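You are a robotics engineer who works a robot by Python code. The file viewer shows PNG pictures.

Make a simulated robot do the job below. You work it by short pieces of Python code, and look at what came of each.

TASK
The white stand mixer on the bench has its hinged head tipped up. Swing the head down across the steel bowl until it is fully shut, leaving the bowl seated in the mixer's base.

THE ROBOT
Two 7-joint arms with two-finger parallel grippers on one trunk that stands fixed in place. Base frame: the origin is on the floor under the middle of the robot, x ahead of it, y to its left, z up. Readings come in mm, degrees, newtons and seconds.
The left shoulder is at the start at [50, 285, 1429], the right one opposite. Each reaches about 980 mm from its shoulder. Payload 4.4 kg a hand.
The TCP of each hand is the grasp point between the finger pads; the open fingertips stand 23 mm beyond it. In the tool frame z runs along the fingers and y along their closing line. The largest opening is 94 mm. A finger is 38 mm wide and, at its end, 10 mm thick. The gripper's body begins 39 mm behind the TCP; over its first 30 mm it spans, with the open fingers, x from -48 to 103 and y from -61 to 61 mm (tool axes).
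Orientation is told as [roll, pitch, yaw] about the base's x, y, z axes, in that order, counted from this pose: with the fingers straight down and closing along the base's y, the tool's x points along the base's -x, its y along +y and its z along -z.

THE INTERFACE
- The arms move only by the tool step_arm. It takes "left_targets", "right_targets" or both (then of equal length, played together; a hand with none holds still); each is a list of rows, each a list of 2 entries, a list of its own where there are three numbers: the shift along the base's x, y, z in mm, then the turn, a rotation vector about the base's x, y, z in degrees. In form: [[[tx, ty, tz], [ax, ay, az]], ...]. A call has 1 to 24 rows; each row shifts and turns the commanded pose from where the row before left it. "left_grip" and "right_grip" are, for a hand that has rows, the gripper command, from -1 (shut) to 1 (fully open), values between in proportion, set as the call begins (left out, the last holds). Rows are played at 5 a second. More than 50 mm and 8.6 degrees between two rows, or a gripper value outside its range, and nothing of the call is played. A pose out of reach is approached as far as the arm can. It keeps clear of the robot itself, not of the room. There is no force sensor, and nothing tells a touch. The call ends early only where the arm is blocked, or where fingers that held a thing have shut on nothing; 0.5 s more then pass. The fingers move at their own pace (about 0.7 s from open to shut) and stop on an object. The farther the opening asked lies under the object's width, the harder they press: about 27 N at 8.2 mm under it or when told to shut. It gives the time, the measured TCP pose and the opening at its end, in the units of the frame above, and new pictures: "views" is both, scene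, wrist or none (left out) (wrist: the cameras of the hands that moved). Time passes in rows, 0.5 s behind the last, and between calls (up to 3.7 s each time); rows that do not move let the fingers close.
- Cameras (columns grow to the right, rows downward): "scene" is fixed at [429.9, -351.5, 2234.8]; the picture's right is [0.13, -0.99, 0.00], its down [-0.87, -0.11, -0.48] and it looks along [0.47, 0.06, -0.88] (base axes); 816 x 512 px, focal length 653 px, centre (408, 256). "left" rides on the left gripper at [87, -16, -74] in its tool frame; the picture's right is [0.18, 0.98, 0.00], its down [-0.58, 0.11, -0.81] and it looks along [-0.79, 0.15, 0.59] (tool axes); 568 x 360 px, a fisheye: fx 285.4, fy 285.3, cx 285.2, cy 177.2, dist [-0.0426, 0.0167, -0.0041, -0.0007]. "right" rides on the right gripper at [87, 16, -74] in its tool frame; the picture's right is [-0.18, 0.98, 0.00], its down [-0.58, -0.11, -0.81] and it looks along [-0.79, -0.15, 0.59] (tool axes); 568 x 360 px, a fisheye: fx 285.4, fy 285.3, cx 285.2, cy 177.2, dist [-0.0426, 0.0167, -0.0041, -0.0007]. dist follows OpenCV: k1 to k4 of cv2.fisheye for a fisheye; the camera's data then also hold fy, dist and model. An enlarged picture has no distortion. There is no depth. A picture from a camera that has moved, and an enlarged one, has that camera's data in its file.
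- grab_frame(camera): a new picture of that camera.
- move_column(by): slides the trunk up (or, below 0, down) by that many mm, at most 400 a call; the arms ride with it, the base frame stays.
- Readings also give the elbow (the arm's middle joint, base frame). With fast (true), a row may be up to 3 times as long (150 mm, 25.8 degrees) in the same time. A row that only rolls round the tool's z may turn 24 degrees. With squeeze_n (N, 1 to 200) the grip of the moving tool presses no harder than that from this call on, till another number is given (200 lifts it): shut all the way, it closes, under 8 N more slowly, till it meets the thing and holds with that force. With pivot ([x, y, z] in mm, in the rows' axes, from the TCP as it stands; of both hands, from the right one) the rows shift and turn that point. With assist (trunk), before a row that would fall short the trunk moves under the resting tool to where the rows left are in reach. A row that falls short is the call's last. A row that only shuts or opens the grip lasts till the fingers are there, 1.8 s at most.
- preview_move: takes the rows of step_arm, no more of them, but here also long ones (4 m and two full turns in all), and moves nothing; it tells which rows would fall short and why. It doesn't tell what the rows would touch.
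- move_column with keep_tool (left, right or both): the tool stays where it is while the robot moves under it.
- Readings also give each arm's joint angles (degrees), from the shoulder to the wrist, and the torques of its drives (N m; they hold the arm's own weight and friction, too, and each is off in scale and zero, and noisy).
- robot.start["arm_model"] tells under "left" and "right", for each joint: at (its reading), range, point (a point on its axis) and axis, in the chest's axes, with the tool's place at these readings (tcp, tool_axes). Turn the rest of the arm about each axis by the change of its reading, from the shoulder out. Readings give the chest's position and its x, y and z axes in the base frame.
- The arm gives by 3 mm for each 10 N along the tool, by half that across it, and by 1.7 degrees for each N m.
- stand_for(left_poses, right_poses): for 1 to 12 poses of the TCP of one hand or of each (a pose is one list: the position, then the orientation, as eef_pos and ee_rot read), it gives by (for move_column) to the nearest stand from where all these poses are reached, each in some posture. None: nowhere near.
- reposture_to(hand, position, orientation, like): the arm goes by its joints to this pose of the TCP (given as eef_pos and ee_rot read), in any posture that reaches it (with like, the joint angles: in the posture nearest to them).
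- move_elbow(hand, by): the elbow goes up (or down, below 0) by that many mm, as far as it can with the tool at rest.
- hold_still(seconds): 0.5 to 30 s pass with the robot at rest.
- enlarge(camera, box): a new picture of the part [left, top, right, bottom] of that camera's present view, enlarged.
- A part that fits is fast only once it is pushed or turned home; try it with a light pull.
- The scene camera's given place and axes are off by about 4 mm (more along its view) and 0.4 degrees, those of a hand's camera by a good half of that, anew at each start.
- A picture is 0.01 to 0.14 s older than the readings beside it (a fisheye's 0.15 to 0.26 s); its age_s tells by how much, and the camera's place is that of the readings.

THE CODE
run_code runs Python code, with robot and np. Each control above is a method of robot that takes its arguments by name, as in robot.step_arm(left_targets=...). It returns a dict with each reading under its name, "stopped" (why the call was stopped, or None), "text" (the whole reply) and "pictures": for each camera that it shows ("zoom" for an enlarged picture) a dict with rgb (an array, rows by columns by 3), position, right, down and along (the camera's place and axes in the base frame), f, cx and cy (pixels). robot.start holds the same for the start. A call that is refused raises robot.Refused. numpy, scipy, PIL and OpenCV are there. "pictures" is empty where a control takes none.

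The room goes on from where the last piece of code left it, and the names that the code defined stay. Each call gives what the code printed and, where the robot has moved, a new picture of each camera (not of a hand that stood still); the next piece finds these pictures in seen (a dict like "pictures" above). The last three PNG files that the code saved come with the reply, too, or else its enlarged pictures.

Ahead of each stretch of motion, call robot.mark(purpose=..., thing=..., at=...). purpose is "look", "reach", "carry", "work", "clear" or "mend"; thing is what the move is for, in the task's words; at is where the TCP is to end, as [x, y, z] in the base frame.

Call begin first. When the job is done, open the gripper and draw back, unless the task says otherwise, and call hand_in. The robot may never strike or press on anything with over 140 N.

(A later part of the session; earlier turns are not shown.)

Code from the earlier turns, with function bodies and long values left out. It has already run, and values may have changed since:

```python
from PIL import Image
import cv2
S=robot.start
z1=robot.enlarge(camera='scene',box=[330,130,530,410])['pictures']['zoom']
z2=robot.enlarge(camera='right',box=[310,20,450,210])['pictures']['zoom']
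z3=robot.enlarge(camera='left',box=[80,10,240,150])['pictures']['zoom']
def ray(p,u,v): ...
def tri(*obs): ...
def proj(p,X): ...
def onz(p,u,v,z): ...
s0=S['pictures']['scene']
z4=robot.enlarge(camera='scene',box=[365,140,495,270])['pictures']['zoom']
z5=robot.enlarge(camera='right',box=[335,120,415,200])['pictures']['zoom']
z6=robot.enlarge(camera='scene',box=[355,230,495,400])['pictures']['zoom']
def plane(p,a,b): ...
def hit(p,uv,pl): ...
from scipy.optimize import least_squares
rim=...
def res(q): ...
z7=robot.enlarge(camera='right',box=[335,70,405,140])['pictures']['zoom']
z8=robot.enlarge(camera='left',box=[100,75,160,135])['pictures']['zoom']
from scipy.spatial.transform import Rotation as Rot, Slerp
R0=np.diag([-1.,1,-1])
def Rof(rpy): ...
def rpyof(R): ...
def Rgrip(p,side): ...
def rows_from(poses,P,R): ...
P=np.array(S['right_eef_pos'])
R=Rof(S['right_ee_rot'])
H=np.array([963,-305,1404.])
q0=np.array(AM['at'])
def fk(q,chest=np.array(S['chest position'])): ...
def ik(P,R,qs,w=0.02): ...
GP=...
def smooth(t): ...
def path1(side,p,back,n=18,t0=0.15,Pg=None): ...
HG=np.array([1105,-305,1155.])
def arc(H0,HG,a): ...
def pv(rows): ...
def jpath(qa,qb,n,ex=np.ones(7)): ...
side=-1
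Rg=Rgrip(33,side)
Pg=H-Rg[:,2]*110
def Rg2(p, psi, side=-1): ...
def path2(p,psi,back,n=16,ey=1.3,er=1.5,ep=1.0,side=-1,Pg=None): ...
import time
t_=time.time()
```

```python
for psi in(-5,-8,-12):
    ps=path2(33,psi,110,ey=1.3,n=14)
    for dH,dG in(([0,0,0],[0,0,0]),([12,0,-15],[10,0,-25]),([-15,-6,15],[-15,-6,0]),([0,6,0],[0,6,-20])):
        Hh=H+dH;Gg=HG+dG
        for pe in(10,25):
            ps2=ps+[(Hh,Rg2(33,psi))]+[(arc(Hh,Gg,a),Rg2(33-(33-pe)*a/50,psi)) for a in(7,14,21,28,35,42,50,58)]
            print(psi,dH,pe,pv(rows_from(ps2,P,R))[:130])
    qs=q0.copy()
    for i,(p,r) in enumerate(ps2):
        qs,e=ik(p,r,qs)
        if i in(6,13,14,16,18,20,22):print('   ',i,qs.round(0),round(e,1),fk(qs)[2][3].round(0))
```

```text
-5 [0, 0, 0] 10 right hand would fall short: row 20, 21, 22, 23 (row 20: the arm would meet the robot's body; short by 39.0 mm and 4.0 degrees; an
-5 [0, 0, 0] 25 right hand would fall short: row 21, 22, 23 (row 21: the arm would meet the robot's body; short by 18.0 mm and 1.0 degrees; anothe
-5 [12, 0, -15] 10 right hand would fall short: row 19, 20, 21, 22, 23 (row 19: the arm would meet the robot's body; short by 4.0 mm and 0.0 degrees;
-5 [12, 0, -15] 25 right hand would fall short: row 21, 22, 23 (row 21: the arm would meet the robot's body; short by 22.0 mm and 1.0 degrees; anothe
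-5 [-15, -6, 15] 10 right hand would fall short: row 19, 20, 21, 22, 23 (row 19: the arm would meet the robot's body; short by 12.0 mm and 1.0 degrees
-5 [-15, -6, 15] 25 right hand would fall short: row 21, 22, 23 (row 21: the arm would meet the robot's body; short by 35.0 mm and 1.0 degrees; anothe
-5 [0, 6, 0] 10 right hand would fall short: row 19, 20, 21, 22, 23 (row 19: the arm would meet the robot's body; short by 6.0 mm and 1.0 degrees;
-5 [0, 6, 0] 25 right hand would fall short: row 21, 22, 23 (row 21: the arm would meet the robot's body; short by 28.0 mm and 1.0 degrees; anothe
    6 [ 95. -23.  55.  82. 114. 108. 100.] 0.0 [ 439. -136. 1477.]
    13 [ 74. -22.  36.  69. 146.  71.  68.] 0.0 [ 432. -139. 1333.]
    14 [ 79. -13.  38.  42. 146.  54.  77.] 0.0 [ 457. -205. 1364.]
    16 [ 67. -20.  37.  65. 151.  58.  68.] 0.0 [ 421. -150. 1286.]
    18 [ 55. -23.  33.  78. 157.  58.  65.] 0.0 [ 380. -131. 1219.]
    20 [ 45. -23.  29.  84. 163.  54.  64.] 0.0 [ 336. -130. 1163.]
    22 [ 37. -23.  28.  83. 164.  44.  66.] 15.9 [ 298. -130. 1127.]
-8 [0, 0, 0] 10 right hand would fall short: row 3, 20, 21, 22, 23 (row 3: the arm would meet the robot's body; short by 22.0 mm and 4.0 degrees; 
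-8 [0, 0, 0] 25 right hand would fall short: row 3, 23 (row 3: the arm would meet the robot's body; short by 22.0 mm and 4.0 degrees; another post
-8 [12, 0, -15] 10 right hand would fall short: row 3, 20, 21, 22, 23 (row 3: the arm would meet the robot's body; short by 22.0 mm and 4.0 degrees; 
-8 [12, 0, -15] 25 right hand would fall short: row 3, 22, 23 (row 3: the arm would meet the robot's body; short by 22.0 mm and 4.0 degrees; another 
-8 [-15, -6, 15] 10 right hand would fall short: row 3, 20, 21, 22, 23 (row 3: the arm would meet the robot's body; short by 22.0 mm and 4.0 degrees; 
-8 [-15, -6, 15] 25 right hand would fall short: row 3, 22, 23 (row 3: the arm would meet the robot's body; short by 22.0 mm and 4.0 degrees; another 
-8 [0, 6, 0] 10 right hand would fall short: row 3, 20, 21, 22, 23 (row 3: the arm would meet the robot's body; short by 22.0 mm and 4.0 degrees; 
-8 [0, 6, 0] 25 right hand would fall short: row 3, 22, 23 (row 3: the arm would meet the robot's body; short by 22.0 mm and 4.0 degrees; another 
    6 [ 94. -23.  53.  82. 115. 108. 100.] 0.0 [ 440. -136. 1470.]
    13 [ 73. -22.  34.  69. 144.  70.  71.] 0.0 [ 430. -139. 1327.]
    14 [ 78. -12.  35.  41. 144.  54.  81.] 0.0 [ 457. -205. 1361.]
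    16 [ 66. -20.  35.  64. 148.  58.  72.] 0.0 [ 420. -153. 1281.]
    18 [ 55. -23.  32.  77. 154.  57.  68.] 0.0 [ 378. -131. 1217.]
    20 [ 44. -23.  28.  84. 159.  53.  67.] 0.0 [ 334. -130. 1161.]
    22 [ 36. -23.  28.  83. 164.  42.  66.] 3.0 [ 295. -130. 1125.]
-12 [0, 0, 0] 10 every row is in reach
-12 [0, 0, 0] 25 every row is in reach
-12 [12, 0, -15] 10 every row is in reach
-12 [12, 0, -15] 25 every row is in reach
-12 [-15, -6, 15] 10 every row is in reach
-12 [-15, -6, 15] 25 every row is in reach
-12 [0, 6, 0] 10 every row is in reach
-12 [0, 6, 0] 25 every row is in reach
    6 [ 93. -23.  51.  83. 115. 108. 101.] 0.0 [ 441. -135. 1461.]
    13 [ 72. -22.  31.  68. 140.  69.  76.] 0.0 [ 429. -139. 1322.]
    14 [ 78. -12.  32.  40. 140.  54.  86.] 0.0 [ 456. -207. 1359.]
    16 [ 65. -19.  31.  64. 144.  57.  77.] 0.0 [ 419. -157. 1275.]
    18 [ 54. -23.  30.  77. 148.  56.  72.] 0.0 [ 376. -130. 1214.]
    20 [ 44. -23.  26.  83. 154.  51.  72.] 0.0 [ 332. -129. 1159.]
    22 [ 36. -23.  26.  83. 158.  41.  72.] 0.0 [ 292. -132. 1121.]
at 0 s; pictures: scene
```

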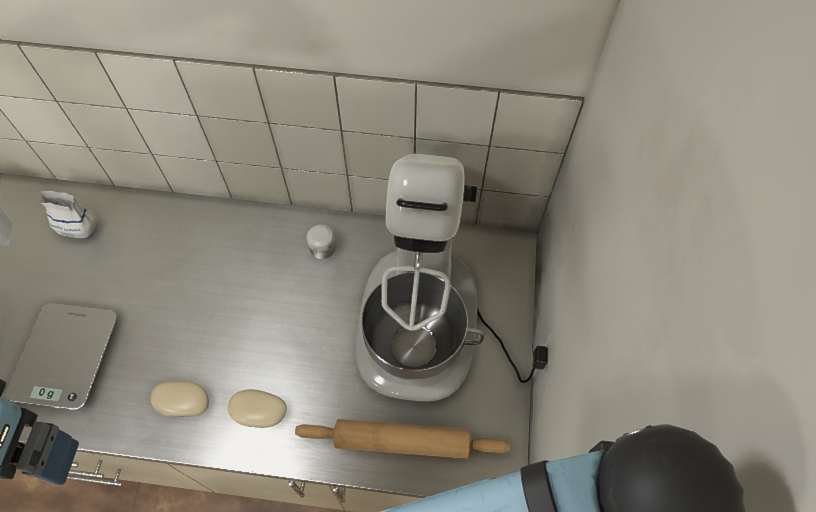

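```python
def campose(p,r):
    c=dict(S['pictures']['right']);c['position']=p+r@np.array([87,16,-74.])
    for k in('right','down','along'): c[k]=r@R.T@np.array(S['pictures']['right'][k])
    return c
ps=path2(33,-13,100,ey=1.3,n=16)
rows=rows_from(ps,P,R)
print(pv(rows),max(np.linalg.norm(r[0]) for r in rows),max(np.linalg.norm(r[1]) for r in rows))
for i,(p,r) in enumerate(ps):
    c=campose(p,r);print(i,p.round(0),int((GP@r.T+p)[:,1].min()),c['position'].round(0),[proj(c,X).round(0).tolist() for X in(H,[1105,-365,1155],[844,-305,1204],[903,-305,1106])])
for n in(17,18,19,20):
    ps=path2(33,-13,100,ey=1.3,n=n);rows=rows_from(ps,P,R);print(n,pv(rows),max(np.linalg.norm(r[1]) for r in rows))
```

```text
every row is in reach 32.187782876675875 8.329996888063702
0 [ 532. -486. 1674.] -548 [ 440. -471. 1743.] [[397.0, 167.0], [354.0, 128.0], [383.0, 69.0], [373.0, 65.0]]
1 [ 555. -478. 1660.] -544 [ 459. -466. 1722.] [[390.0, 157.0], [346.0, 114.0], [380.0, 54.0], [369.0, 50.0]]
2 [ 578. -468. 1645.] -539 [ 478. -460. 1701.] [[381.0, 147.0], [338.0, 99.0], [376.0, 40.0], [365.0, 35.0]]
3 [ 602. -457. 1631.] -534 [ 498. -454. 1681.] [[371.0, 138.0], [329.0, 85.0], [373.0, 27.0], [362.0, 21.0]]
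4 [ 625. -446. 1616.] -529 [ 518. -448. 1660.] [[360.0, 130.0], [320.0, 71.0], [371.0, 14.0], [360.0, 8.0]]
5 [ 648. -433. 1602.] -522 [ 540. -443. 1640.] [[349.0, 122.0], [312.0, 57.0], [372.0, 2.0], [360.0, -5.0]]
6 [ 672. -420. 1587.] -515 [ 562. -437. 1620.] [[339.0, 115.0], [306.0, 43.0], [375.0, -9.0], [363.0, -17.0]]
7 [ 695. -407. 1573.] -507 [ 586. -430. 1601.] [[329.0, 108.0], [302.0, 29.0], [381.0, -18.0], [369.0, -27.0]]
8 [ 718. -393. 1558.] -498 [ 610. -424. 1583.] [[319.0, 101.0], [301.0, 15.0], [391.0, -26.0], [378.0, -35.0]]
9 [ 741. -378. 1544.] -487 [ 635. -417. 1567.] [[311.0, 94.0], [302.0, 2.0], [405.0, -31.0], [391.0, -41.0]]
10 [ 765. -363. 1529.] -474 [ 661. -409. 1551.] [[303.0, 87.0], [306.0, -11.0], [422.0, -32.0], [407.0, -44.0]]
11 [ 788. -348. 1515.] -459 [ 688. -400. 1537.] [[296.0, 80.0], [313.0, -21.0], [442.0, -29.0], [426.0, -42.0]]
12 [ 811. -332. 1501.] -441 [ 714. -390. 1524.] [[290.0, 73.0], [324.0, -30.0], [466.0, -21.0], [448.0, -35.0]]
13 [ 835. -316. 1486.] -422 [ 742. -379. 1512.] [[286.0, 65.0], [338.0, -37.0], [491.0, -6.0], [471.0, -22.0]]
14 [ 858. -299. 1472.] -405 [ 769. -366. 1502.] [[284.0, 56.0], [354.0, -39.0], [517.0, 15.0], [494.0, -4.0]]
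15 [ 881. -283. 1457.] -387 [ 796. -351. 1494.] [[285.0, 44.0], [374.0, -38.0], [543.0, 43.0], [515.0, 21.0]]
17 every row is in reach 7.845514830071352
18 every row is in reach 7.414272163926179
19 right hand would fall short: row 3 (row 3: the arm would meet the robot's body; short by 12.0 mm and 2.0 degrees; another posture of the arm reaches the last pose; with assist the robot looks for a place from which the rows are in reach) 7.027953050494423
20 every row is in reach 6.679887314459242
at 0 s; pictures: scene
```

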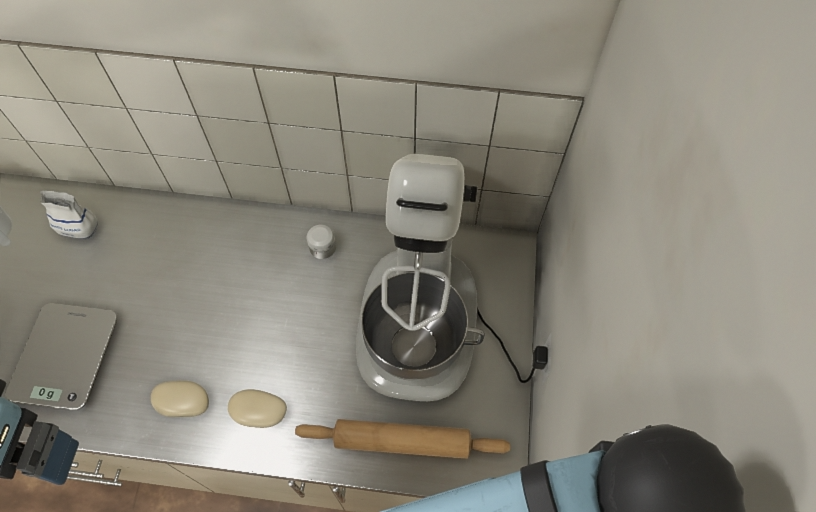

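```python
ps=path2(33,-13,100,ey=1.4,er=1.5,n=16)
rows=rows_from(ps,P,R)
chk=pv(rows_from(ps+[(H,Rg2(33,-13))]+[(arc(H,HG,a),Rg2(33-18*a/50,-13)) for a in(10,20,30,40,50,58)],P,R))
print(chk,[int((GP@r.T+p)[:,1].min()) for p,r in ps])
def show(r):
    for k in('stopped','t','right_eef_pos','right_ee_rot','right_gripper_width','right_joint angles','right_joint torques','right_elbow','chest position'):print(k,r.get(k))
if chk.startswith('every'):
    robot.mark(purpose='reach',thing="handle on the mixer's head",at=[963,-305,1404])
    r1=robot.step_arm(right_targets=rows[:8],views='both');show(r1)
    a1=robot.enlarge(camera='right',box=[250,0,400,150])['pictures']['zoom']
```

```text
every row is in reach [-550, -547, -543, -539, -534, -528, -521, -513, -503, -492, -478, -463, -445, -424, -407, -387]
stopped None
t 2.7
right_eef_pos [694.8, -412.0, 1572.0]
right_ee_rot [-21.2, -20.8, 34.0]
right_gripper_width 94.0
right_joint angles [93.7, -23.3, 53.2, 82.3, 113.3, 106.0, 100.5]
right_joint torques [27.39, -1.33, -7.95, -1.93, -0.19, -0.81, 0.54]
right_elbow [441.1, -131.6, 1465.1]
chest position [-0.5, -0.0, 1428.2]
at 3 s; pictures: scene, right, 104_zoom.png
```

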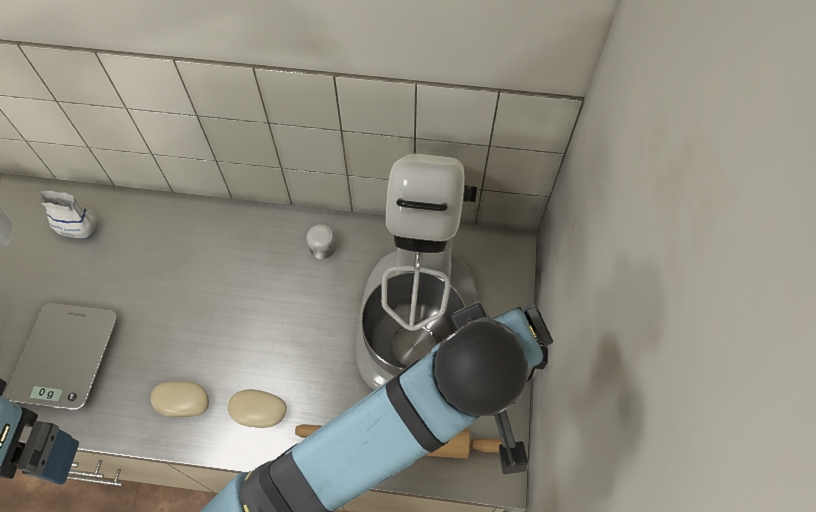

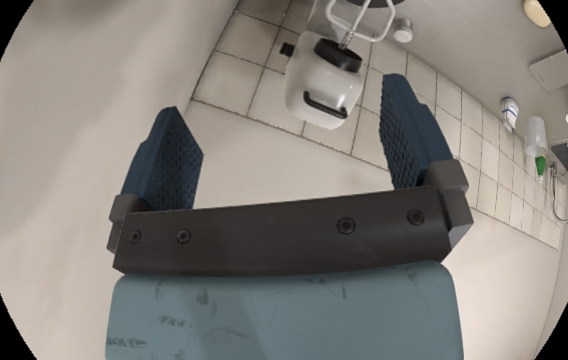

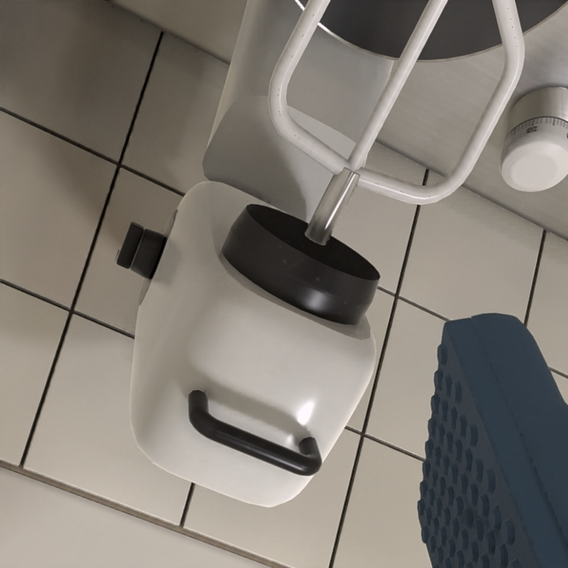

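```python
a2=robot.enlarge(camera='right',box=[295,75,355,135])['pictures']['zoom']
a3=robot.enlarge(camera='right',box=[275,0,365,80])['pictures']['zoom']
F={'footR':[(z4,467,255),(z5,303,410),(a1,198,398)],
'footL':[(z4,293,238),(a1,308,444)],
'knob':[(z4,588,214),(z5,98,312),(a1,125,243)],
'shaftlow':[(z6,385,119),(a1,351,172)],
'tip':[(z6,368,296),(z8,321,198),(z7,352,153)],
'timer':[(z1,208,192),(a1,534,164),(z3,546,455)],
'pinR':[(s0,510,447),(z2,15,54),(z3,117,84)],
'pinL':[(s0,296,430),(z3,531,150)],
'tileA':[(z4,612,196),(z5,32,239),(a1,119,164)],
'tileB':[(z4,644,23),(z5,63,445),(a1,72,311)],
'bLR':[(z6,461,243),(z7,214,280),(z8,180,272)],
}
for k,o in F.items():print(k,tri(*o))
```

```text
footR (array([ 989. , -343. , 1376.6]), [5.2, 2.7, 3.6])
footL (array([ 987.8, -272.9, 1378.4]), [4.8, 4.8])
knob (array([1128.1, -396.2, 1209.2]), [5.9, 2.6, 3.7])
shaftlow (array([ 934.4, -307.4, 1254.8]), [5.3, 5.3])
tip (array([ 848.5, -309.7, 1194.8]), [5.6, 1.8, 4.1])
timer (array([1142.7,  -68.5,  957.1]), [7.7, 5.2, 5.0])
pinR (array([ 725.1, -515.3,  951.7]), [4.2, 2.8, 2.4])
pinL (array([701.7, -99. , 963.2]), [2.5, 2.5])
tileA (array([1247.2, -414.4, 1053.6]), [6.0, 2.7, 3.6])
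tileB (array([1247.4, -414.6, 1206.2]), [5.3, 2.8, 2.8])
bLR (array([ 876.7, -358.7, 1216. ]), [5.8, 3.6, 3.0])
at 3 s; pictures: 106_zoom.png, 107_zoom.png
```

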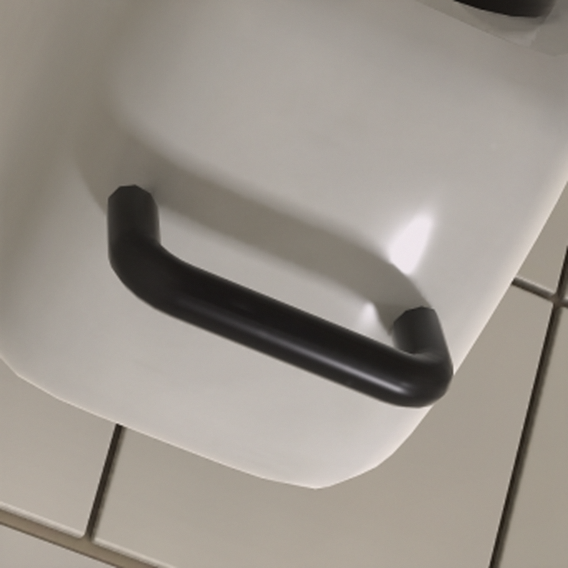

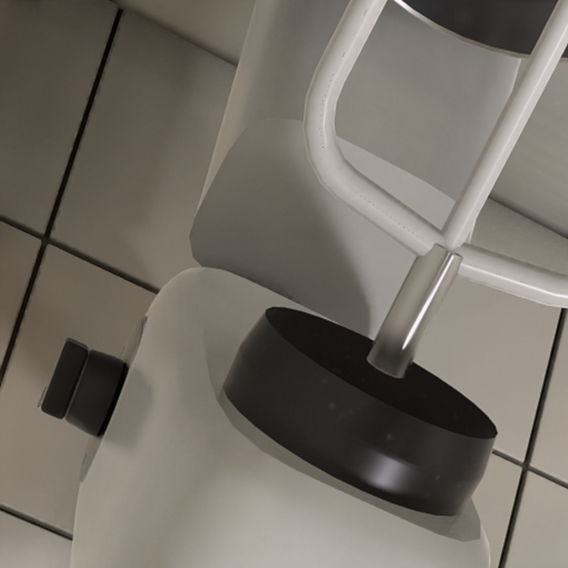

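```python
def camid(p):
    if np.allclose(p['position'],s0['position']):return 0
    return 2 if p['position'][1]>-100 else 1
def corr(p,C):
    i=camid(p);c=C[6*i:6*i+6];M=np.c_[p['right'],p['down'],p['along']]
    M2=M@Rot.from_rotvec(np.radians(c[3:])).as_matrix();q=dict(p)
    q['position']=p['position']+M@c[:3];q['right'],q['down'],q['along']=M2.T;return q
sig=np.r_[4,4,6,.4,.4,.4,2.3,2.3,3,.23,.23,.23,2.3,2.3,3,.23,.23,.23]*0.8
def BA(F):
    ks=list(F);X0=np.concatenate([tri(*F[k])[0] for k in ks])
    def f(v):
        C=v[:18];r=list(C/sig)
        for j,k in enumerate(ks):
            for p,u,w in F[k]:
                r+=list((proj(corr(p,C),v[18+3*j:21+3*j])-[u,w])/p['f']/(0.001 if camid(p)==0 else 0.002))
        return np.array(r)
    o=least_squares(f,np.r_[np.zeros(18),X0],loss='soft_l1');cov=np.linalg.inv(o.jac.T@o.jac)
    for j,k in enumerate(ks):print(k,o.x[18+3*j:21+3*j].round(1),np.sqrt(np.diag(cov))[18+3*j:21+3*j].round(1))
    print(o.x[:18].round(2),o.cost);return o.x[:18],{k:o.x[18+3*j:21+3*j] for j,k in enumerate(ks)}
F['footR']=[(z4,467,256),(z5,303,411),(a2,131,204)];F['footL']=[(z4,293,238),(a2,415,325)]
F['shaftlow']=[(z6,385,118),(a3,440,256)]
C,X=BA(F)
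cc=lambda p:corr(p,C)
pl=plane(cc(z4),(310,251),(450,266))
print('bar',[hit(cc(a2),uv,pl) for uv in[(180,289),(290,334),(400,378)]],hit(cc(z5),(360,431),pl))
ym=(X['footR'][1]+X['footL'][1])/2
ply=lambda y:(np.array([0,1.,0]),y)
print('shaft top',hit(cc(a3),(389,367),ply(X['shaftlow'][1])))
for y in(-350,-355,-360,-365):
    print('column corner front/rear',y,hit(cc(a3),(240,138),ply(y)),hit(cc(a3),(192,235),ply(y)),hit(cc(z5),(149,85),ply(y)),hit(cc(z5),(146,165),ply(y)))
rimc=[(cc(p),L) for p,L in rim]
def res(q):
    r=[]
    for p,L in rimc:
        for u,v in L:
            o,d=ray(p,u,v);X=o+d*(q[2]-o[2])/d[2];r.append(np.hypot(X[0]-q[0],X[1]-q[1])-q[3])
    return r
o=least_squares(res,[930,-300,1100,100]);print(o.x,np.round(o.fun,1))
```

```text
footR [ 985.8 -345.  1381.5] [4.1 2.2 3.1]
footL [ 985.2 -276.6 1382.7] [3.9 2.4 3. ]
knob [1124.8 -397.6 1214.9] [6.  2.3 4.9]
shaftlow [ 930.6 -312.5 1264.3] [4.7 2.9 5. ]
tip [ 852.6 -310.8 1193.7] [3.6 2.  4.4]
timer [1145.9  -69.4  958.4] [5.8 3.5 6.7]
pinR [ 730.4 -518.1  945.4] [3.8 2.8 7.6]
pinL [ 712.3 -100.4  941.5] [3.9 2.8 9.3]
tileA [1242.8 -416.  1061. ] [8.  2.5 7.3]
tileB [1243.9 -416.2 1211.8] [6.9 2.5 5.2]
bLR [ 880.8 -360.  1215.2] [3.8 2.  4.4]
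[ 4.14 -1.08  1.57  0.03  0.16  0.14  1.87  1.26 -1.88 -0.1  -0.02 -0.02
  0.5   0.78  0.75 -0.28  0.08  0.01] 7.546101432111011
bar [array([ 964.6, -335.3, 1406.1]), array([ 964.5, -310.7, 1406.3]), array([ 964.6, -285.4, 1406.2])] [ 964.  -332.2 1406.9]
shaft top [ 953.3 -312.5 1287.3]
column corner front/rear -350 [1133.3 -350.  1060.5] [1192.9 -350.  1065.1] [1123.  -350.  1064.1] [1187.3 -350.  1063.4]
column corner front/rear -355 [1100.7 -355.  1092.5] [1156.7 -355.  1096.8] [1094.4 -355.  1092.6] [1156.1 -355.  1091.9]
column corner front/rear -360 [1068.1 -360.  1124.5] [1120.6 -360.  1128.5] [1065.8 -360.  1121.2] [1124.9 -360.  1120.5]
column corner front/rear -365 [1035.5 -365.  1156.4] [1084.4 -365.  1160.3] [1037.2 -365.  1149.7] [1093.7 -365.  1149. ]
[ 907.36368011 -310.97443676 1102.54265017   98.11028733] [ 0.8  0.1  2.   1.9  2.6  1.5 -0.1 -1.1  0.9  1.   1.2  1.6 -1.3 -0.8
 -1.6 -1.9  1.1 -1.4  0.1 -0.6 -3.1 -0.7 -2.2]
at 3 s; pictures: none, as the robot has not moved
```

```python
print(ps[7][0],rpyof(ps[7][1]))
H=np.array([964.5,-311,1406.]);HG=np.array([1105,-311,1157.])
Rg=Rg2(33,-13);Pc,Rc=ps[7]
Pe=H-Rg[:,2]*50
d0=(ps[8][0]-ps[7][0]);d0/=np.linalg.norm(d0)
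n=11;poses=[]
sl=Slerp(np.arange(9),Rot.from_matrix([r for p,r in ps[7:]]))
for i in range(1,n+1):
    t=i/n;B=[Pc,Pc+d0*110,Pe-Rg[:,2]*55,Pe]
    poses.append(((1-t)**3*B[0]+3*t*(1-t)**2*B[1]+3*t*t*(1-t)*B[2]+t**3*B[3],sl(min(8,i*8/9)).as_matrix()))
def gp(a,pe=12,H0=None,G=None,off=9):
    r=Rg2(33-(33-pe)*a/47.5,-13);return arc(H if H0 is None else H0,HG if G is None else G,a)-off*r[:,2],r
rows=rows_from(poses,Pc,Rc)
print([p.round(0).tolist() for p,r in poses],max(np.linalg.norm(r[1]) for r in rows))
chk=pv(rows_from(poses+[gp(a) for a in(0,7,14,21,28,35,42,48,54)],Pc,Rc));print(chk)
if chk.startswith('every'):
    robot.mark(purpose='reach',thing="handle on the mixer's head",at=gp(0)[0].round(0).tolist())
    r2=robot.step_arm(right_targets=rows,right_grip=-0.1,views='both');show(r2);Pc,Rc=poses[-1]
    b1=robot.enlarge(camera='right',box=[200,0,380,180])['pictures']['zoom']
    b2=robot.enlarge(camera='scene',box=[365,140,495,270])['pictures']['zoom']
```

```text
[ 694.84122522 -412.36777118 1572.93399859] [-21.05358864 -20.67051609  34.04913509]
[[718.0, -398.0, 1559.0], [741.0, -383.0, 1544.0], [765.0, -368.0, 1530.0], [789.0, -353.0, 1515.0], [812.0, -339.0, 1501.0], [835.0, -326.0, 1488.0], [856.0, -315.0, 1475.0], [876.0, -307.0, 1462.0], [894.0, -301.0, 1451.0], [910.0, -298.0, 1441.0], [924.0, -300.0, 1433.0]] 7.404441678278848
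every row is in reach
stopped None
t 5.9
right_eef_pos [921.9, -299.6, 1432.6]
right_ee_rot [-57.9, 6.7, 79.3]
right_gripper_width 42.4
right_joint angles [72.7, -14.0, 25.3, 55.2, 145.2, 63.2, 83.2]
right_joint torques [33.27, -2.57, -3.81, 4.44, -0.4, -1.2, 0.41]
right_elbow [448.1, -189.0, 1327.1]
chest position [-0.6, -0.0, 1428.7]
at 6 s; pictures: scene, right, 110_zoom.png, 111_zoom.png
```

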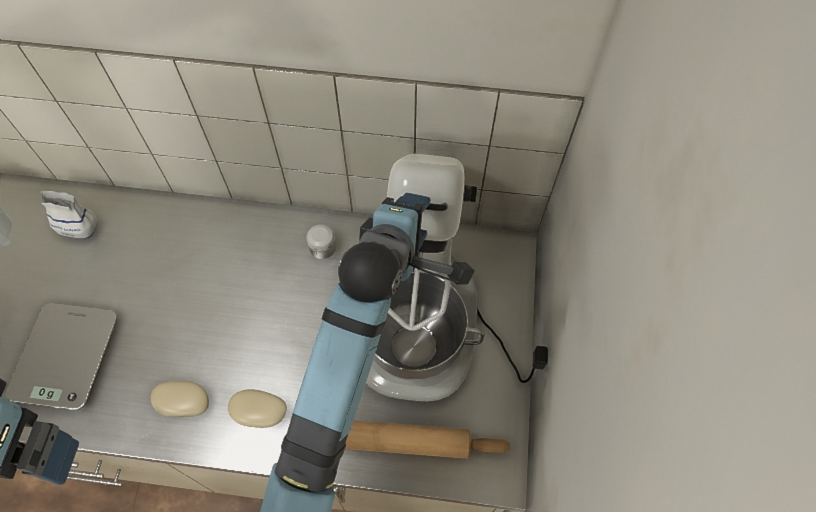

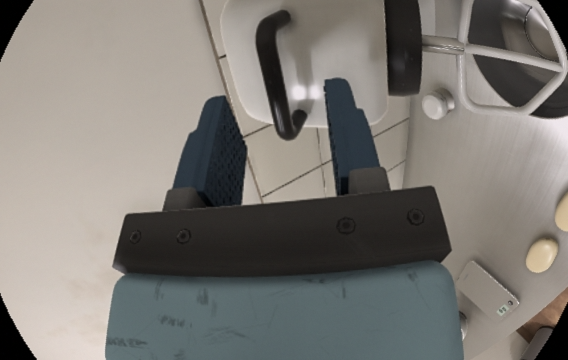

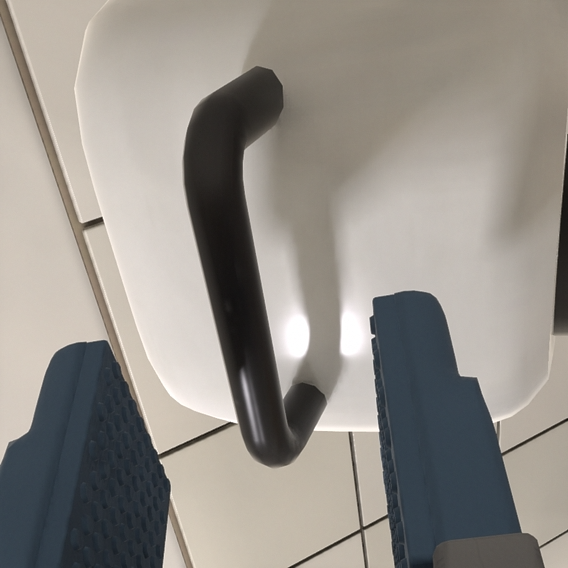

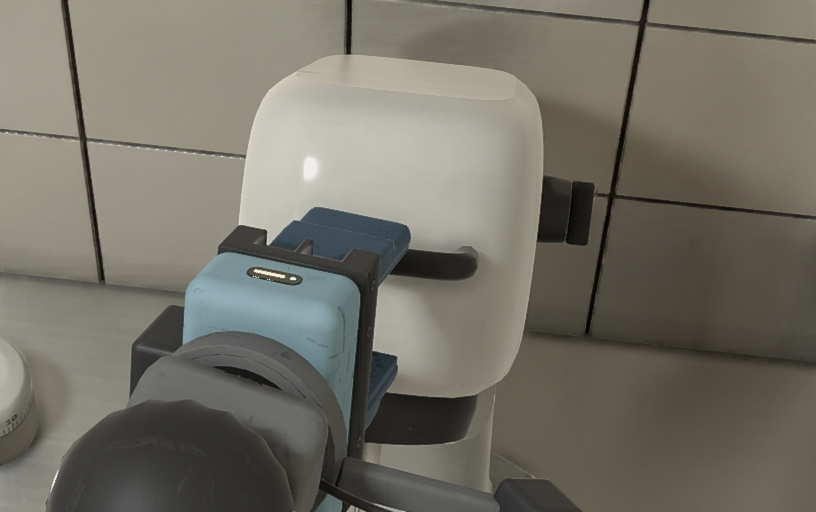

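```python
b0=seen['right']
b3=robot.enlarge(camera='right',box=[400,0,568,130])['pictures']['zoom']
F['footR'].append((b1,260,95));F['footL'].append((b1,308,400))
F['tip'].append((b0,565,72));F['shaftlow'].append((b0,459,47));F['timer'].append((b0,433,105))
C,X=BA(F)
pl=plane(cc(z4),(310,251),(450,266))
print('bar',[hit(cc(b1),uv,pl) for uv in[(218,200),(238,310),(261,420)]],[hit(cc(a2),uv,pl) for uv in[(180,289),(290,334),(400,378)]])
print(Pc,rpyof(Rc))
im=b1['rgb'].copy()
for y in(-336,-311,-286):
    u=proj(cc(b1),[H[0],y,H[2]]);cv2.circle(im,tuple(int(a) for a in u),4,(255,0,0),-1)
Image.fromarray(im).save('chk.png');Image.fromarray(b3['rgb']).save('b3.png')
```

```text
footR [ 986.8 -342.5 1381.2] [3.2 1.3 2.4]
footL [ 985.1 -273.3 1382.6] [2.8 1.7 2.2]
knob [1127.  -395.1 1213.3] [4.9 1.6 4.5]
shaftlow [ 937.3 -308.2 1257.3] [2.3 1.3 2.9]
tip [ 853.3 -307.5 1194.3] [1.8 1.4 3. ]
timer [1149.1  -66.2  953.3] [4.2 3.1 6. ]
pinR [ 732.4 -516.5  942.7] [2.6 2.2 5.8]
pinL [713.3 -97.9 939.8] [3.  2.3 8.3]
tileA [1245.8 -413.8 1058.7] [6.9 1.9 7. ]
tileB [1246.1 -413.7 1210.6] [6.  1.9 5. ]
bLR [ 882.1 -357.5 1214.4] [2.6 1.5 3.6]
[ 0.95 -1.19  1.95  0.07  0.19  0.07  5.52  1.99 -2.12 -0.11 -0.09 -0.16
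  1.11  1.25  1.59 -0.25  0.24  0.  ] 13.257037638156909
bar [array([ 966.2, -331.9, 1404.5]), array([ 965.6, -311.3, 1405.5]), array([ 965.5, -285.7, 1405.7])] [array([ 966. , -331.9, 1404.9]), array([ 965.9, -307.1, 1405. ]), array([ 966. , -281.7, 1404.9])]
[ 923.64122522 -299.75244728 1432.53399859] [-57.67587218   7.03739539  79.04185228]
at 6 s; pictures: chk.png, b3.png
```

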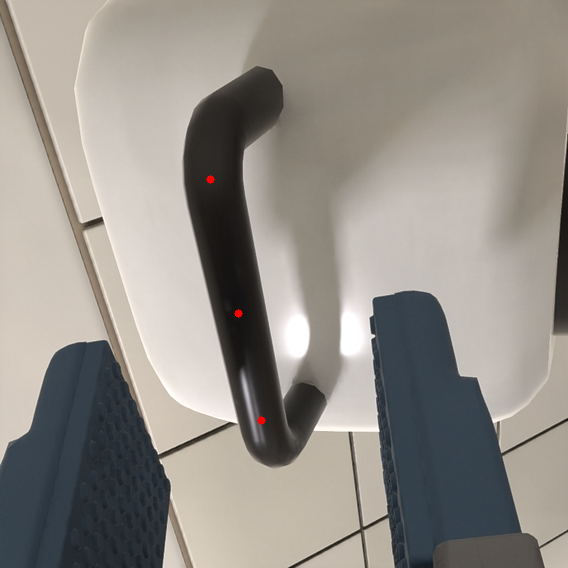

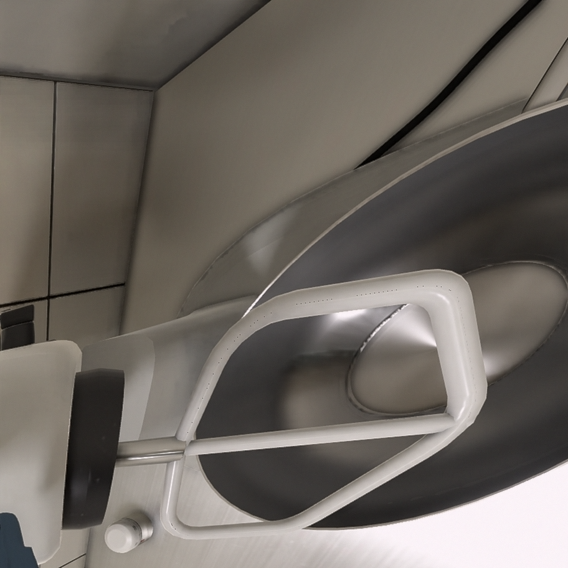

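```python
F['tip'][-1]=(b3,463,421);F['shaftlow'][-1]=(b3,186,450);F['timer'][-1]=(b3,120,538)
F['shafttop']=[(a3,389,365),(b3,113,453)]
C,X=BA(F)
d=X['shaftlow']-X['tip'];print(np.degrees(np.arctan2(d[0],d[2])))
d=hit(cc(b3),(113,453),ply(-308))-hit(cc(b3),(463,421),ply(-308));print(np.degrees(np.arctan2(d[0],d[2])))
Pm=np.array(r2['right_eef_pos']);Rm=Rof(r2['right_ee_rot'])
plz=(Rm[:,2],Rm[:,2]@(Pm+23*Rm[:,2]))
for cam in(b1,cc(b1)):
    print([(Rm.T@(hit(cam,uv,plz)-Pm)).round(1) for uv in[(107,341),(373,299)]])
    print('bar in tool',[(Rm.T@(hit(cam,uv,plane(cc(z4),(310,251),(450,266)))-Pm)).round(1) for uv in[(218,200),(238,310),(261,420)]])
pl=plane(cc(z4),(310,251),(450,266))
print('bar',[hit(cc(b1),uv,pl) for uv in[(218,200),(238,310),(261,420)]])
print('column top front edge',[hit(cc(a3),uv,plane(cc(b3),(155,355),(143,430))) for uv in[(345,139),(440,193)]])
```

```text
footR [ 983.4 -342.6 1383.2] [2.9 1.2 2.3]
footL [ 982.7 -274.3 1384. ] [2.5 1.5 2.1]
knob [1123.1 -395.  1215.5] [4.7 1.5 4.3]
shaftlow [ 927.7 -310.  1266. ] [2.  1.1 2.7]
tip [ 854.3 -308.1 1192.4] [1.6 1.1 2.9]
timer [1142.5  -67.3  959.6] [3.9 2.8 5.4]
pinR [ 730.8 -515.8  944.8] [2.4 2.1 5.8]
pinL [712.  -98.5 940.9] [2.9 2.2 8.2]
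tileA [1241.2 -413.5 1061.3] [6.6 1.7 6.7]
tileB [1241.8 -413.5 1212.3] [5.8 1.7 4.8]
bLR [ 880.7 -357.4 1215. ] [2.4 1.3 3.6]
shafttop [ 962.8 -308.8 1278.3] [3.4 1.5 4.1]
[ 2.43 -0.73  4.2   0.01  0.12  0.08  5.33  2.61 -1.46 -0.01 -0.05 -0.12
  1.34  1.19  2.06 -0.19  0.18 -0.01] 14.31038046057884
44.88924652037789
53.08040239884935
[array([ 21.2, -21.8,  22.9]), array([21. , 19.8, 23. ])]
bar in tool [array([26.9, -3.5, 48.8]), array([ 9. , -3.9, 43.8]), array([-13.6,  -4. ,  38.5])]
[array([ 17.8, -18. ,  23. ]), array([17.6, 24.9, 23.1])]
bar in tool [array([21. , -0. , 55.1]), array([ 1.6, -0.5, 49.7]), array([-22.8,  -0.5,  44.1])]
bar [array([ 963.3, -332.1, 1406. ]), array([ 962.7, -312. , 1407. ]), array([ 962.6, -287. , 1407.1])]
column top front edge [array([1040.7, -322.3, 1129.2]), array([1029.2, -283.1, 1143.1])]
at 6 s; pictures: none, as the robot has not moved
```

```python
T=lambda v:Pm+Rm@np.array(v,float)
for v in([19,-31.2,23],[-19,-31.2,23],[19,-21.2,23],[19,21.2,23]):
    print(v,proj(b2,T(v)).round(0),proj(cc(b2),T(v)).round(0),proj(b1,T(v)).round(0))
KN=[(b1,107,341,T([19,-21.2,23])),(b1,373,299,T([19,21.2,23])),(b2,397,356,T([19,21.2,23])),(b2,409,247,T([19,-21.2,23]))]
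def BA2(F):
    ks=list(F);X0=np.concatenate([tri(*F[k])[0] for k in ks])
    def f(v):
        C=v[:18];r=list(C/sig)
        for p,u,w,Xk in KN:
            o,d=ray(corr(p,C),u,w);r+=list(np.cross(Xk-o,d)/1.0)
        for j,k in enumerate(ks):
            for p,u,w in F[k]:
                o,d=ray(corr(p,C),u,w);r+=list(np.cross(v[18+3*j:21+3*j]-o,d)/1.3)
        return np.array(r)
    o=least_squares(f,np.r_[np.zeros(18),X0],loss='soft_l1');cov=np.linalg.inv(o.jac.T@o.jac)
    for j,k in enumerate(ks):print(k,o.x[18+3*j:21+3*j].round(1),np.sqrt(np.diag(cov))[18+3*j:21+3*j].round(1),tri(*[(corr(p,o.x[:18]),u,w) for p,u,w in F[k]])[1])
    print(o.x[:18].round(2),o.cost);return o.x[:18],{k:o.x[18+3*j:21+3*j] for j,k in enumerate(ks)}
C,X=BA2(F)
pl=plane(cc(z4),(310,251),(450,266))
bars=[hit(cc(b1),uv,pl) for uv in[(218,200),(238,310),(261,420)]]
print('bar',bars,[(Rm.T@(b-Pm)).round(1) for b in bars],hit(cc(a2),(290,334),pl))
for a,b in(('shaftlow','tip'),('shafttop','tip')):
    d=X[a]-X[b];print(np.degrees(np.arctan2(d[0],d[2])))
b4=robot.enlarge(camera='scene',box=[395,185,455,245])['pictures']['zoom']
```

```text
[19, -31.2, 23] [427. 218.] [415. 219.] [ 56. 361.]
[-19, -31.2, 23] [329. 199.] [316. 200.] [134. 511.]
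[19, -21.2, 23] [425. 243.] [413. 244.] [115. 352.]
[19, 21.2, 23] [415. 346.] [403. 348.] [383. 309.]
footR [ 985.2 -343.9 1383.5] [3.1 1.  2.8] [0.1, 0.6, 1.1, 1.6]
footL [ 983.7 -275.7 1385.4] [2.6 1.4 2.3] [0.4, 1.4, 1.2]
knob [1124.7 -396.4 1216. ] [4.4 1.2 4.3] [0.1, 0.4, 0.3]
shaftlow [ 930.8 -310.3 1264.3] [2.8 1.4 4.3] [1.3, 2.0, 0.7]
tip [ 854.  -309.7 1193.6] [2.  1.1 3.2] [1.3, 0.7, 0.3, 1.3]
timer [1142.5  -68.5  962. ] [3.7 2.4 5.2] [0.9, 1.7, 0.4, 1.9]
pinR [ 731.3 -517.2  946.1] [2.4 1.9 5.9] [0.9, 1.0, 0.1]
pinL [712.4 -99.7 942.8] [2.9 2.1 8. ] [0.0, 0.0]
tileA [1242.1 -414.5 1062.9] [6.1 1.4 6.4] [0.1, 0.5, 0.5]
tileB [1243.2 -414.6 1213.4] [5.4 1.3 4.7] [0.6, 0.7, 1.0]
bLR [ 881.4 -359.  1215.7] [2.5 1.2 3.6] [0.6, 0.3, 0.8]
shafttop [ 968.2 -307.5 1274.5] [5.3 2.2 5.8] [0.6, 0.6]
[ 4.4  -2.23  2.22  0.    0.1   0.06  1.97  1.93 -2.25 -0.14  0.07 -0.06
  0.72  1.    1.38 -0.29  0.11 -0.02] 13.998124895554717
bar [array([ 963.3, -333.7, 1409.1]), array([ 962.7, -313.7, 1410.1]), array([ 962.6, -288.9, 1410.2])] [array([22.9, -2.7, 53.8]), array([ 3.6, -3.1, 48.4]), array([-20.6,  -3.1,  42.9])] [ 964.9 -309.6 1406.6]
47.38613182778565
54.68684091384258
at 6 s; pictures: 114_zoom.png
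```

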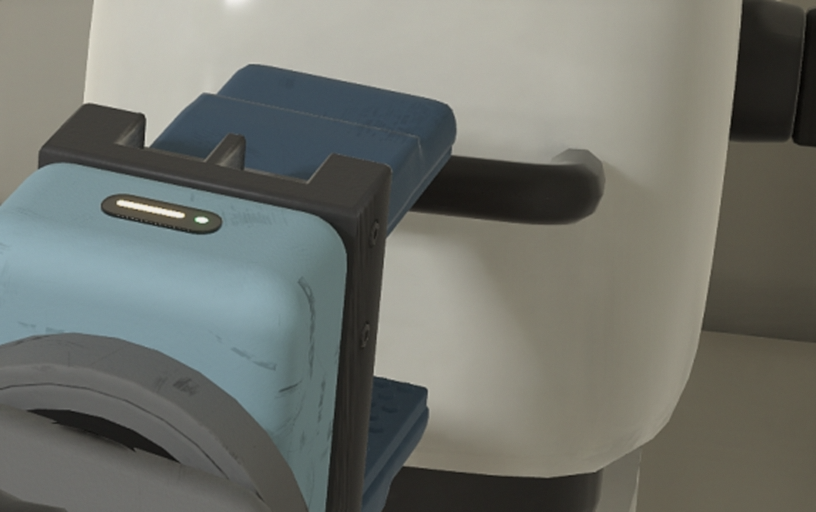

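```python
H=np.array([964.5,-310,1408.5]);HG=np.array([1105,-310,1155.])
pg,rg=gp(0)
poses=[(Pc+(pg-Pc)*t,rg) for t in(0.4,0.75,1)]
robot.mark(purpose='reach',thing="handle on the mixer's head",at=pg.round(0).tolist())
r3=robot.step_arm(right_targets=rows_from(poses,Pc,Rc),views='wrist');show(r3);Pc,Rc=poses[-1]
Image.fromarray(r3['pictures']['right']['rgb']).save('pre.png')
if r3['stopped'] is None and np.linalg.norm(np.array(r3['right_eef_pos'])-pg)<4:
    r4=robot.step_arm(right_targets=[[[0,0,0],[0,0,0]]],right_grip=-0.87,views='both');show(r4)
    c1=robot.enlarge(camera='right',box=[200,20,380,200])['pictures']['zoom']
    Image.fromarray(c1['rgb']).save('c1.png')
print(pg)
```

```text
stopped None
t 6.9
right_eef_pos [957.3, -307.9, 1412.8]
right_ee_rot [-57.9, 6.8, 79.2]
right_gripper_width 42.4
right_joint angles [76.4, -10.6, 26.3, 43.1, 144.3, 56.6, 87.1]
right_joint torques [33.78, -1.3, -2.51, 6.14, -0.43, -1.28, 0.34]
right_elbow [457.0, -214.8, 1350.7]
chest position [-0.8, -0.0, 1428.7]
stopped None
t 8.1
right_eef_pos [957.2, -308.1, 1413.1]
right_ee_rot [-57.8, 6.4, 79.0]
right_gripper_width 10.9
right_joint angles [76.4, -10.6, 26.3, 43.1, 144.1, 56.6, 87.5]
right_joint torques [33.38, -1.97, -3.04, 5.69, -0.74, -1.37, 0.23]
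right_elbow [457.0, -214.8, 1350.7]
chest position [-0.7, -0.1, 1428.7]
[ 957.14542054 -307.97544051 1413.27611975]
at 8 s; pictures: scene, right, pre.png, c1.png
```

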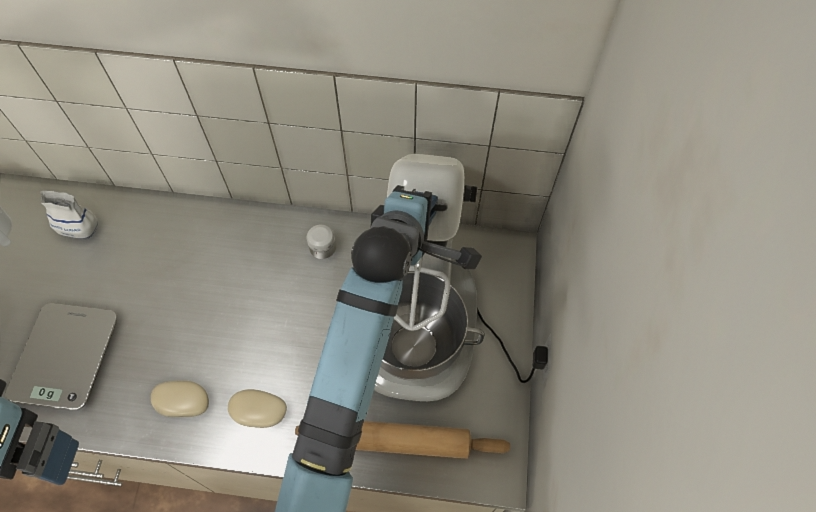

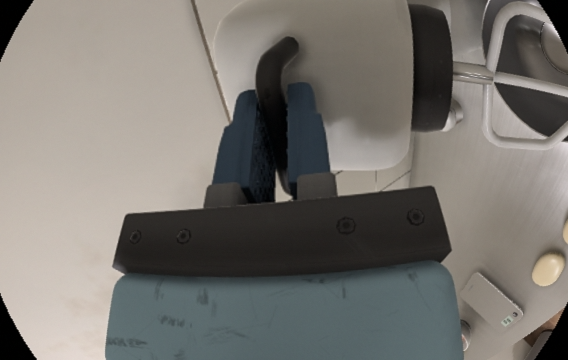

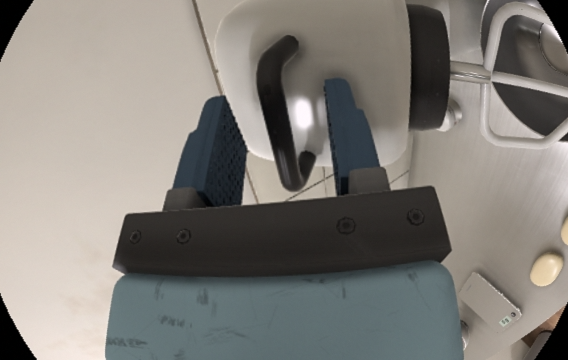

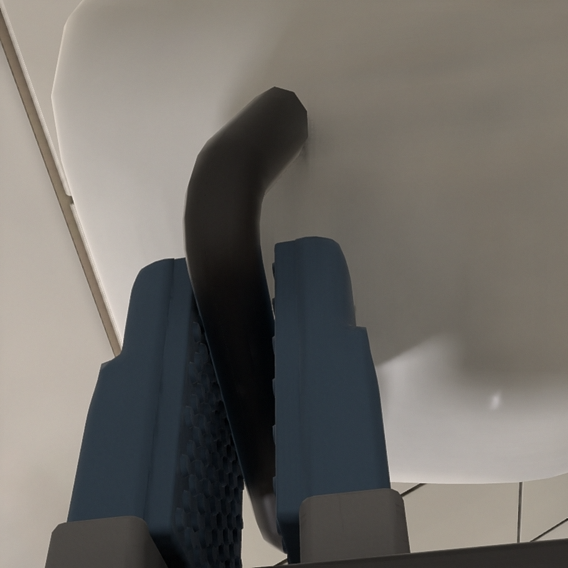

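```python
chk=pv(rows_from([gp(a) for a in np.arange(3,58,3)],Pc,Rc));print(chk)
log=[r3,r4]
if chk.startswith('every'):
    robot.mark(purpose='work',thing="the mixer's hinged head",at=gp(49)[0].round(0).tolist())
    poses=[gp(a) for a in(1.5,3.5,6,8.5,11,13)]
    r5=robot.step_arm(right_targets=rows_from(poses,Pc,Rc),views='both');show(r5);Pc,Rc=poses[-1];print(Pc,rpyof(Rc));log.append(r5)
    c2=robot.enlarge(camera='right',box=[200,20,380,200])['pictures']['zoom']
    d2=robot.enlarge(camera='scene',box=[330,130,530,410])['pictures']['zoom']
```

```text
every row is in reach
stopped None
t 9.7
right_eef_pos [904.0, -309.4, 1375.1]
right_ee_rot [-63.3, 5.4, 78.5]
right_gripper_width 11.0
right_joint angles [63.2, -15.9, 25.4, 65.0, 148.6, 56.7, 80.6]
right_joint torques [30.35, -6.14, -5.69, 4.52, -0.24, -1.14, 0.21]
right_elbow [423.3, -176.7, 1260.6]
chest position [-0.4, -0.4, 1428.4]
[ 903.28001284 -307.97544051 1374.41279408] [-63.34837468   5.91243435  78.40162719]
at 10 s; pictures: scene, right, 121_zoom.png, 122_zoom.png
```

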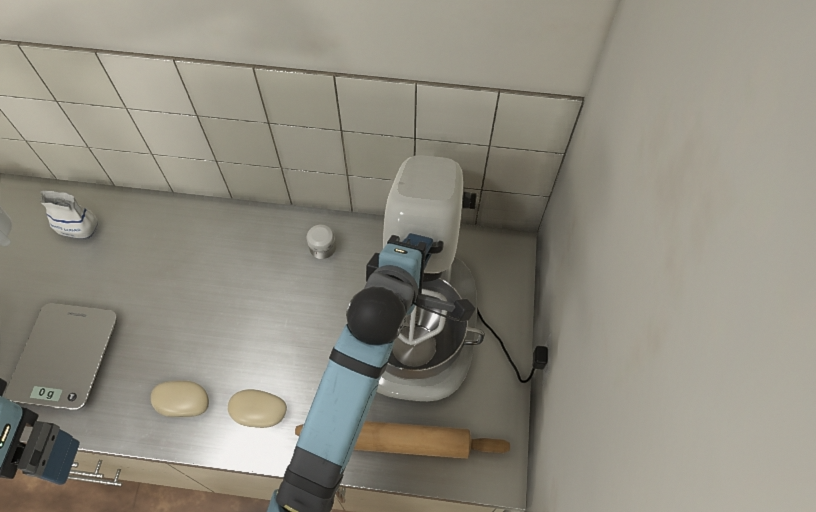

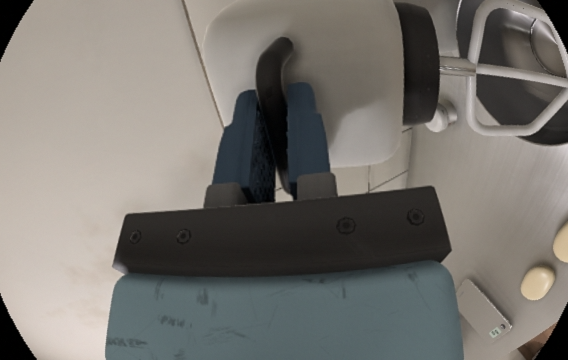

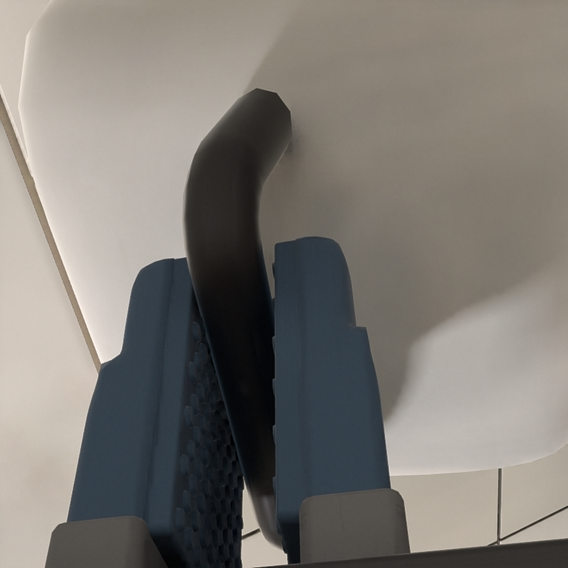

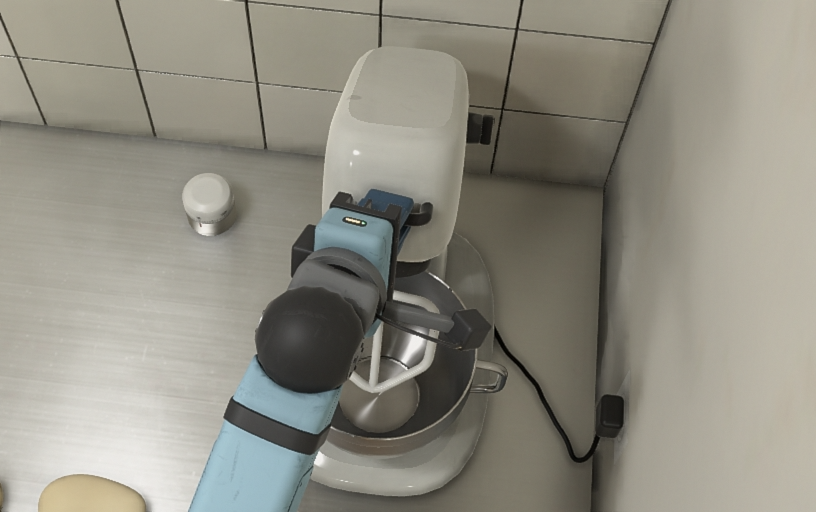

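```python
d3=robot.enlarge(camera='scene',box=[365,140,495,270])['pictures']['zoom']
d4=robot.enlarge(camera='scene',box=[355,230,495,400])['pictures']['zoom']
d5=robot.enlarge(camera='right',box=[400,0,568,130])['pictures']['zoom']
for k,pp in(('tip',d4),('knob',d3),('bLR',d4),('shaftlow',d5)):
    print(k,proj(cc(pp),X[k]).round(1),[proj(cc(pp),arc(X[k],np.array(G),13)).round(1) for G in([1105,-310,1155],[1125,-310,1145],[1085,-310,1165])])
```

```text
tip [368.1 293.6] [array([367. , 333.9]), array([366.6, 339.5]), array([367.5, 328.2])]
knob [588.1 214. ] [array([586.3, 235.7]), array([585.1, 244.3]), array([587.5, 227. ])]
bLR [461.2 244. ] [array([455.6, 292. ]), array([454.9, 297.8]), array([456.3, 286.2])]
shaftlow [104.2 492.7] [array([197.1, 476.1]), array([207., 474.]), array([187.2, 478.2])]
at 10 s; pictures: 124_zoom.png, 125_zoom.png, 126_zoom.png
```

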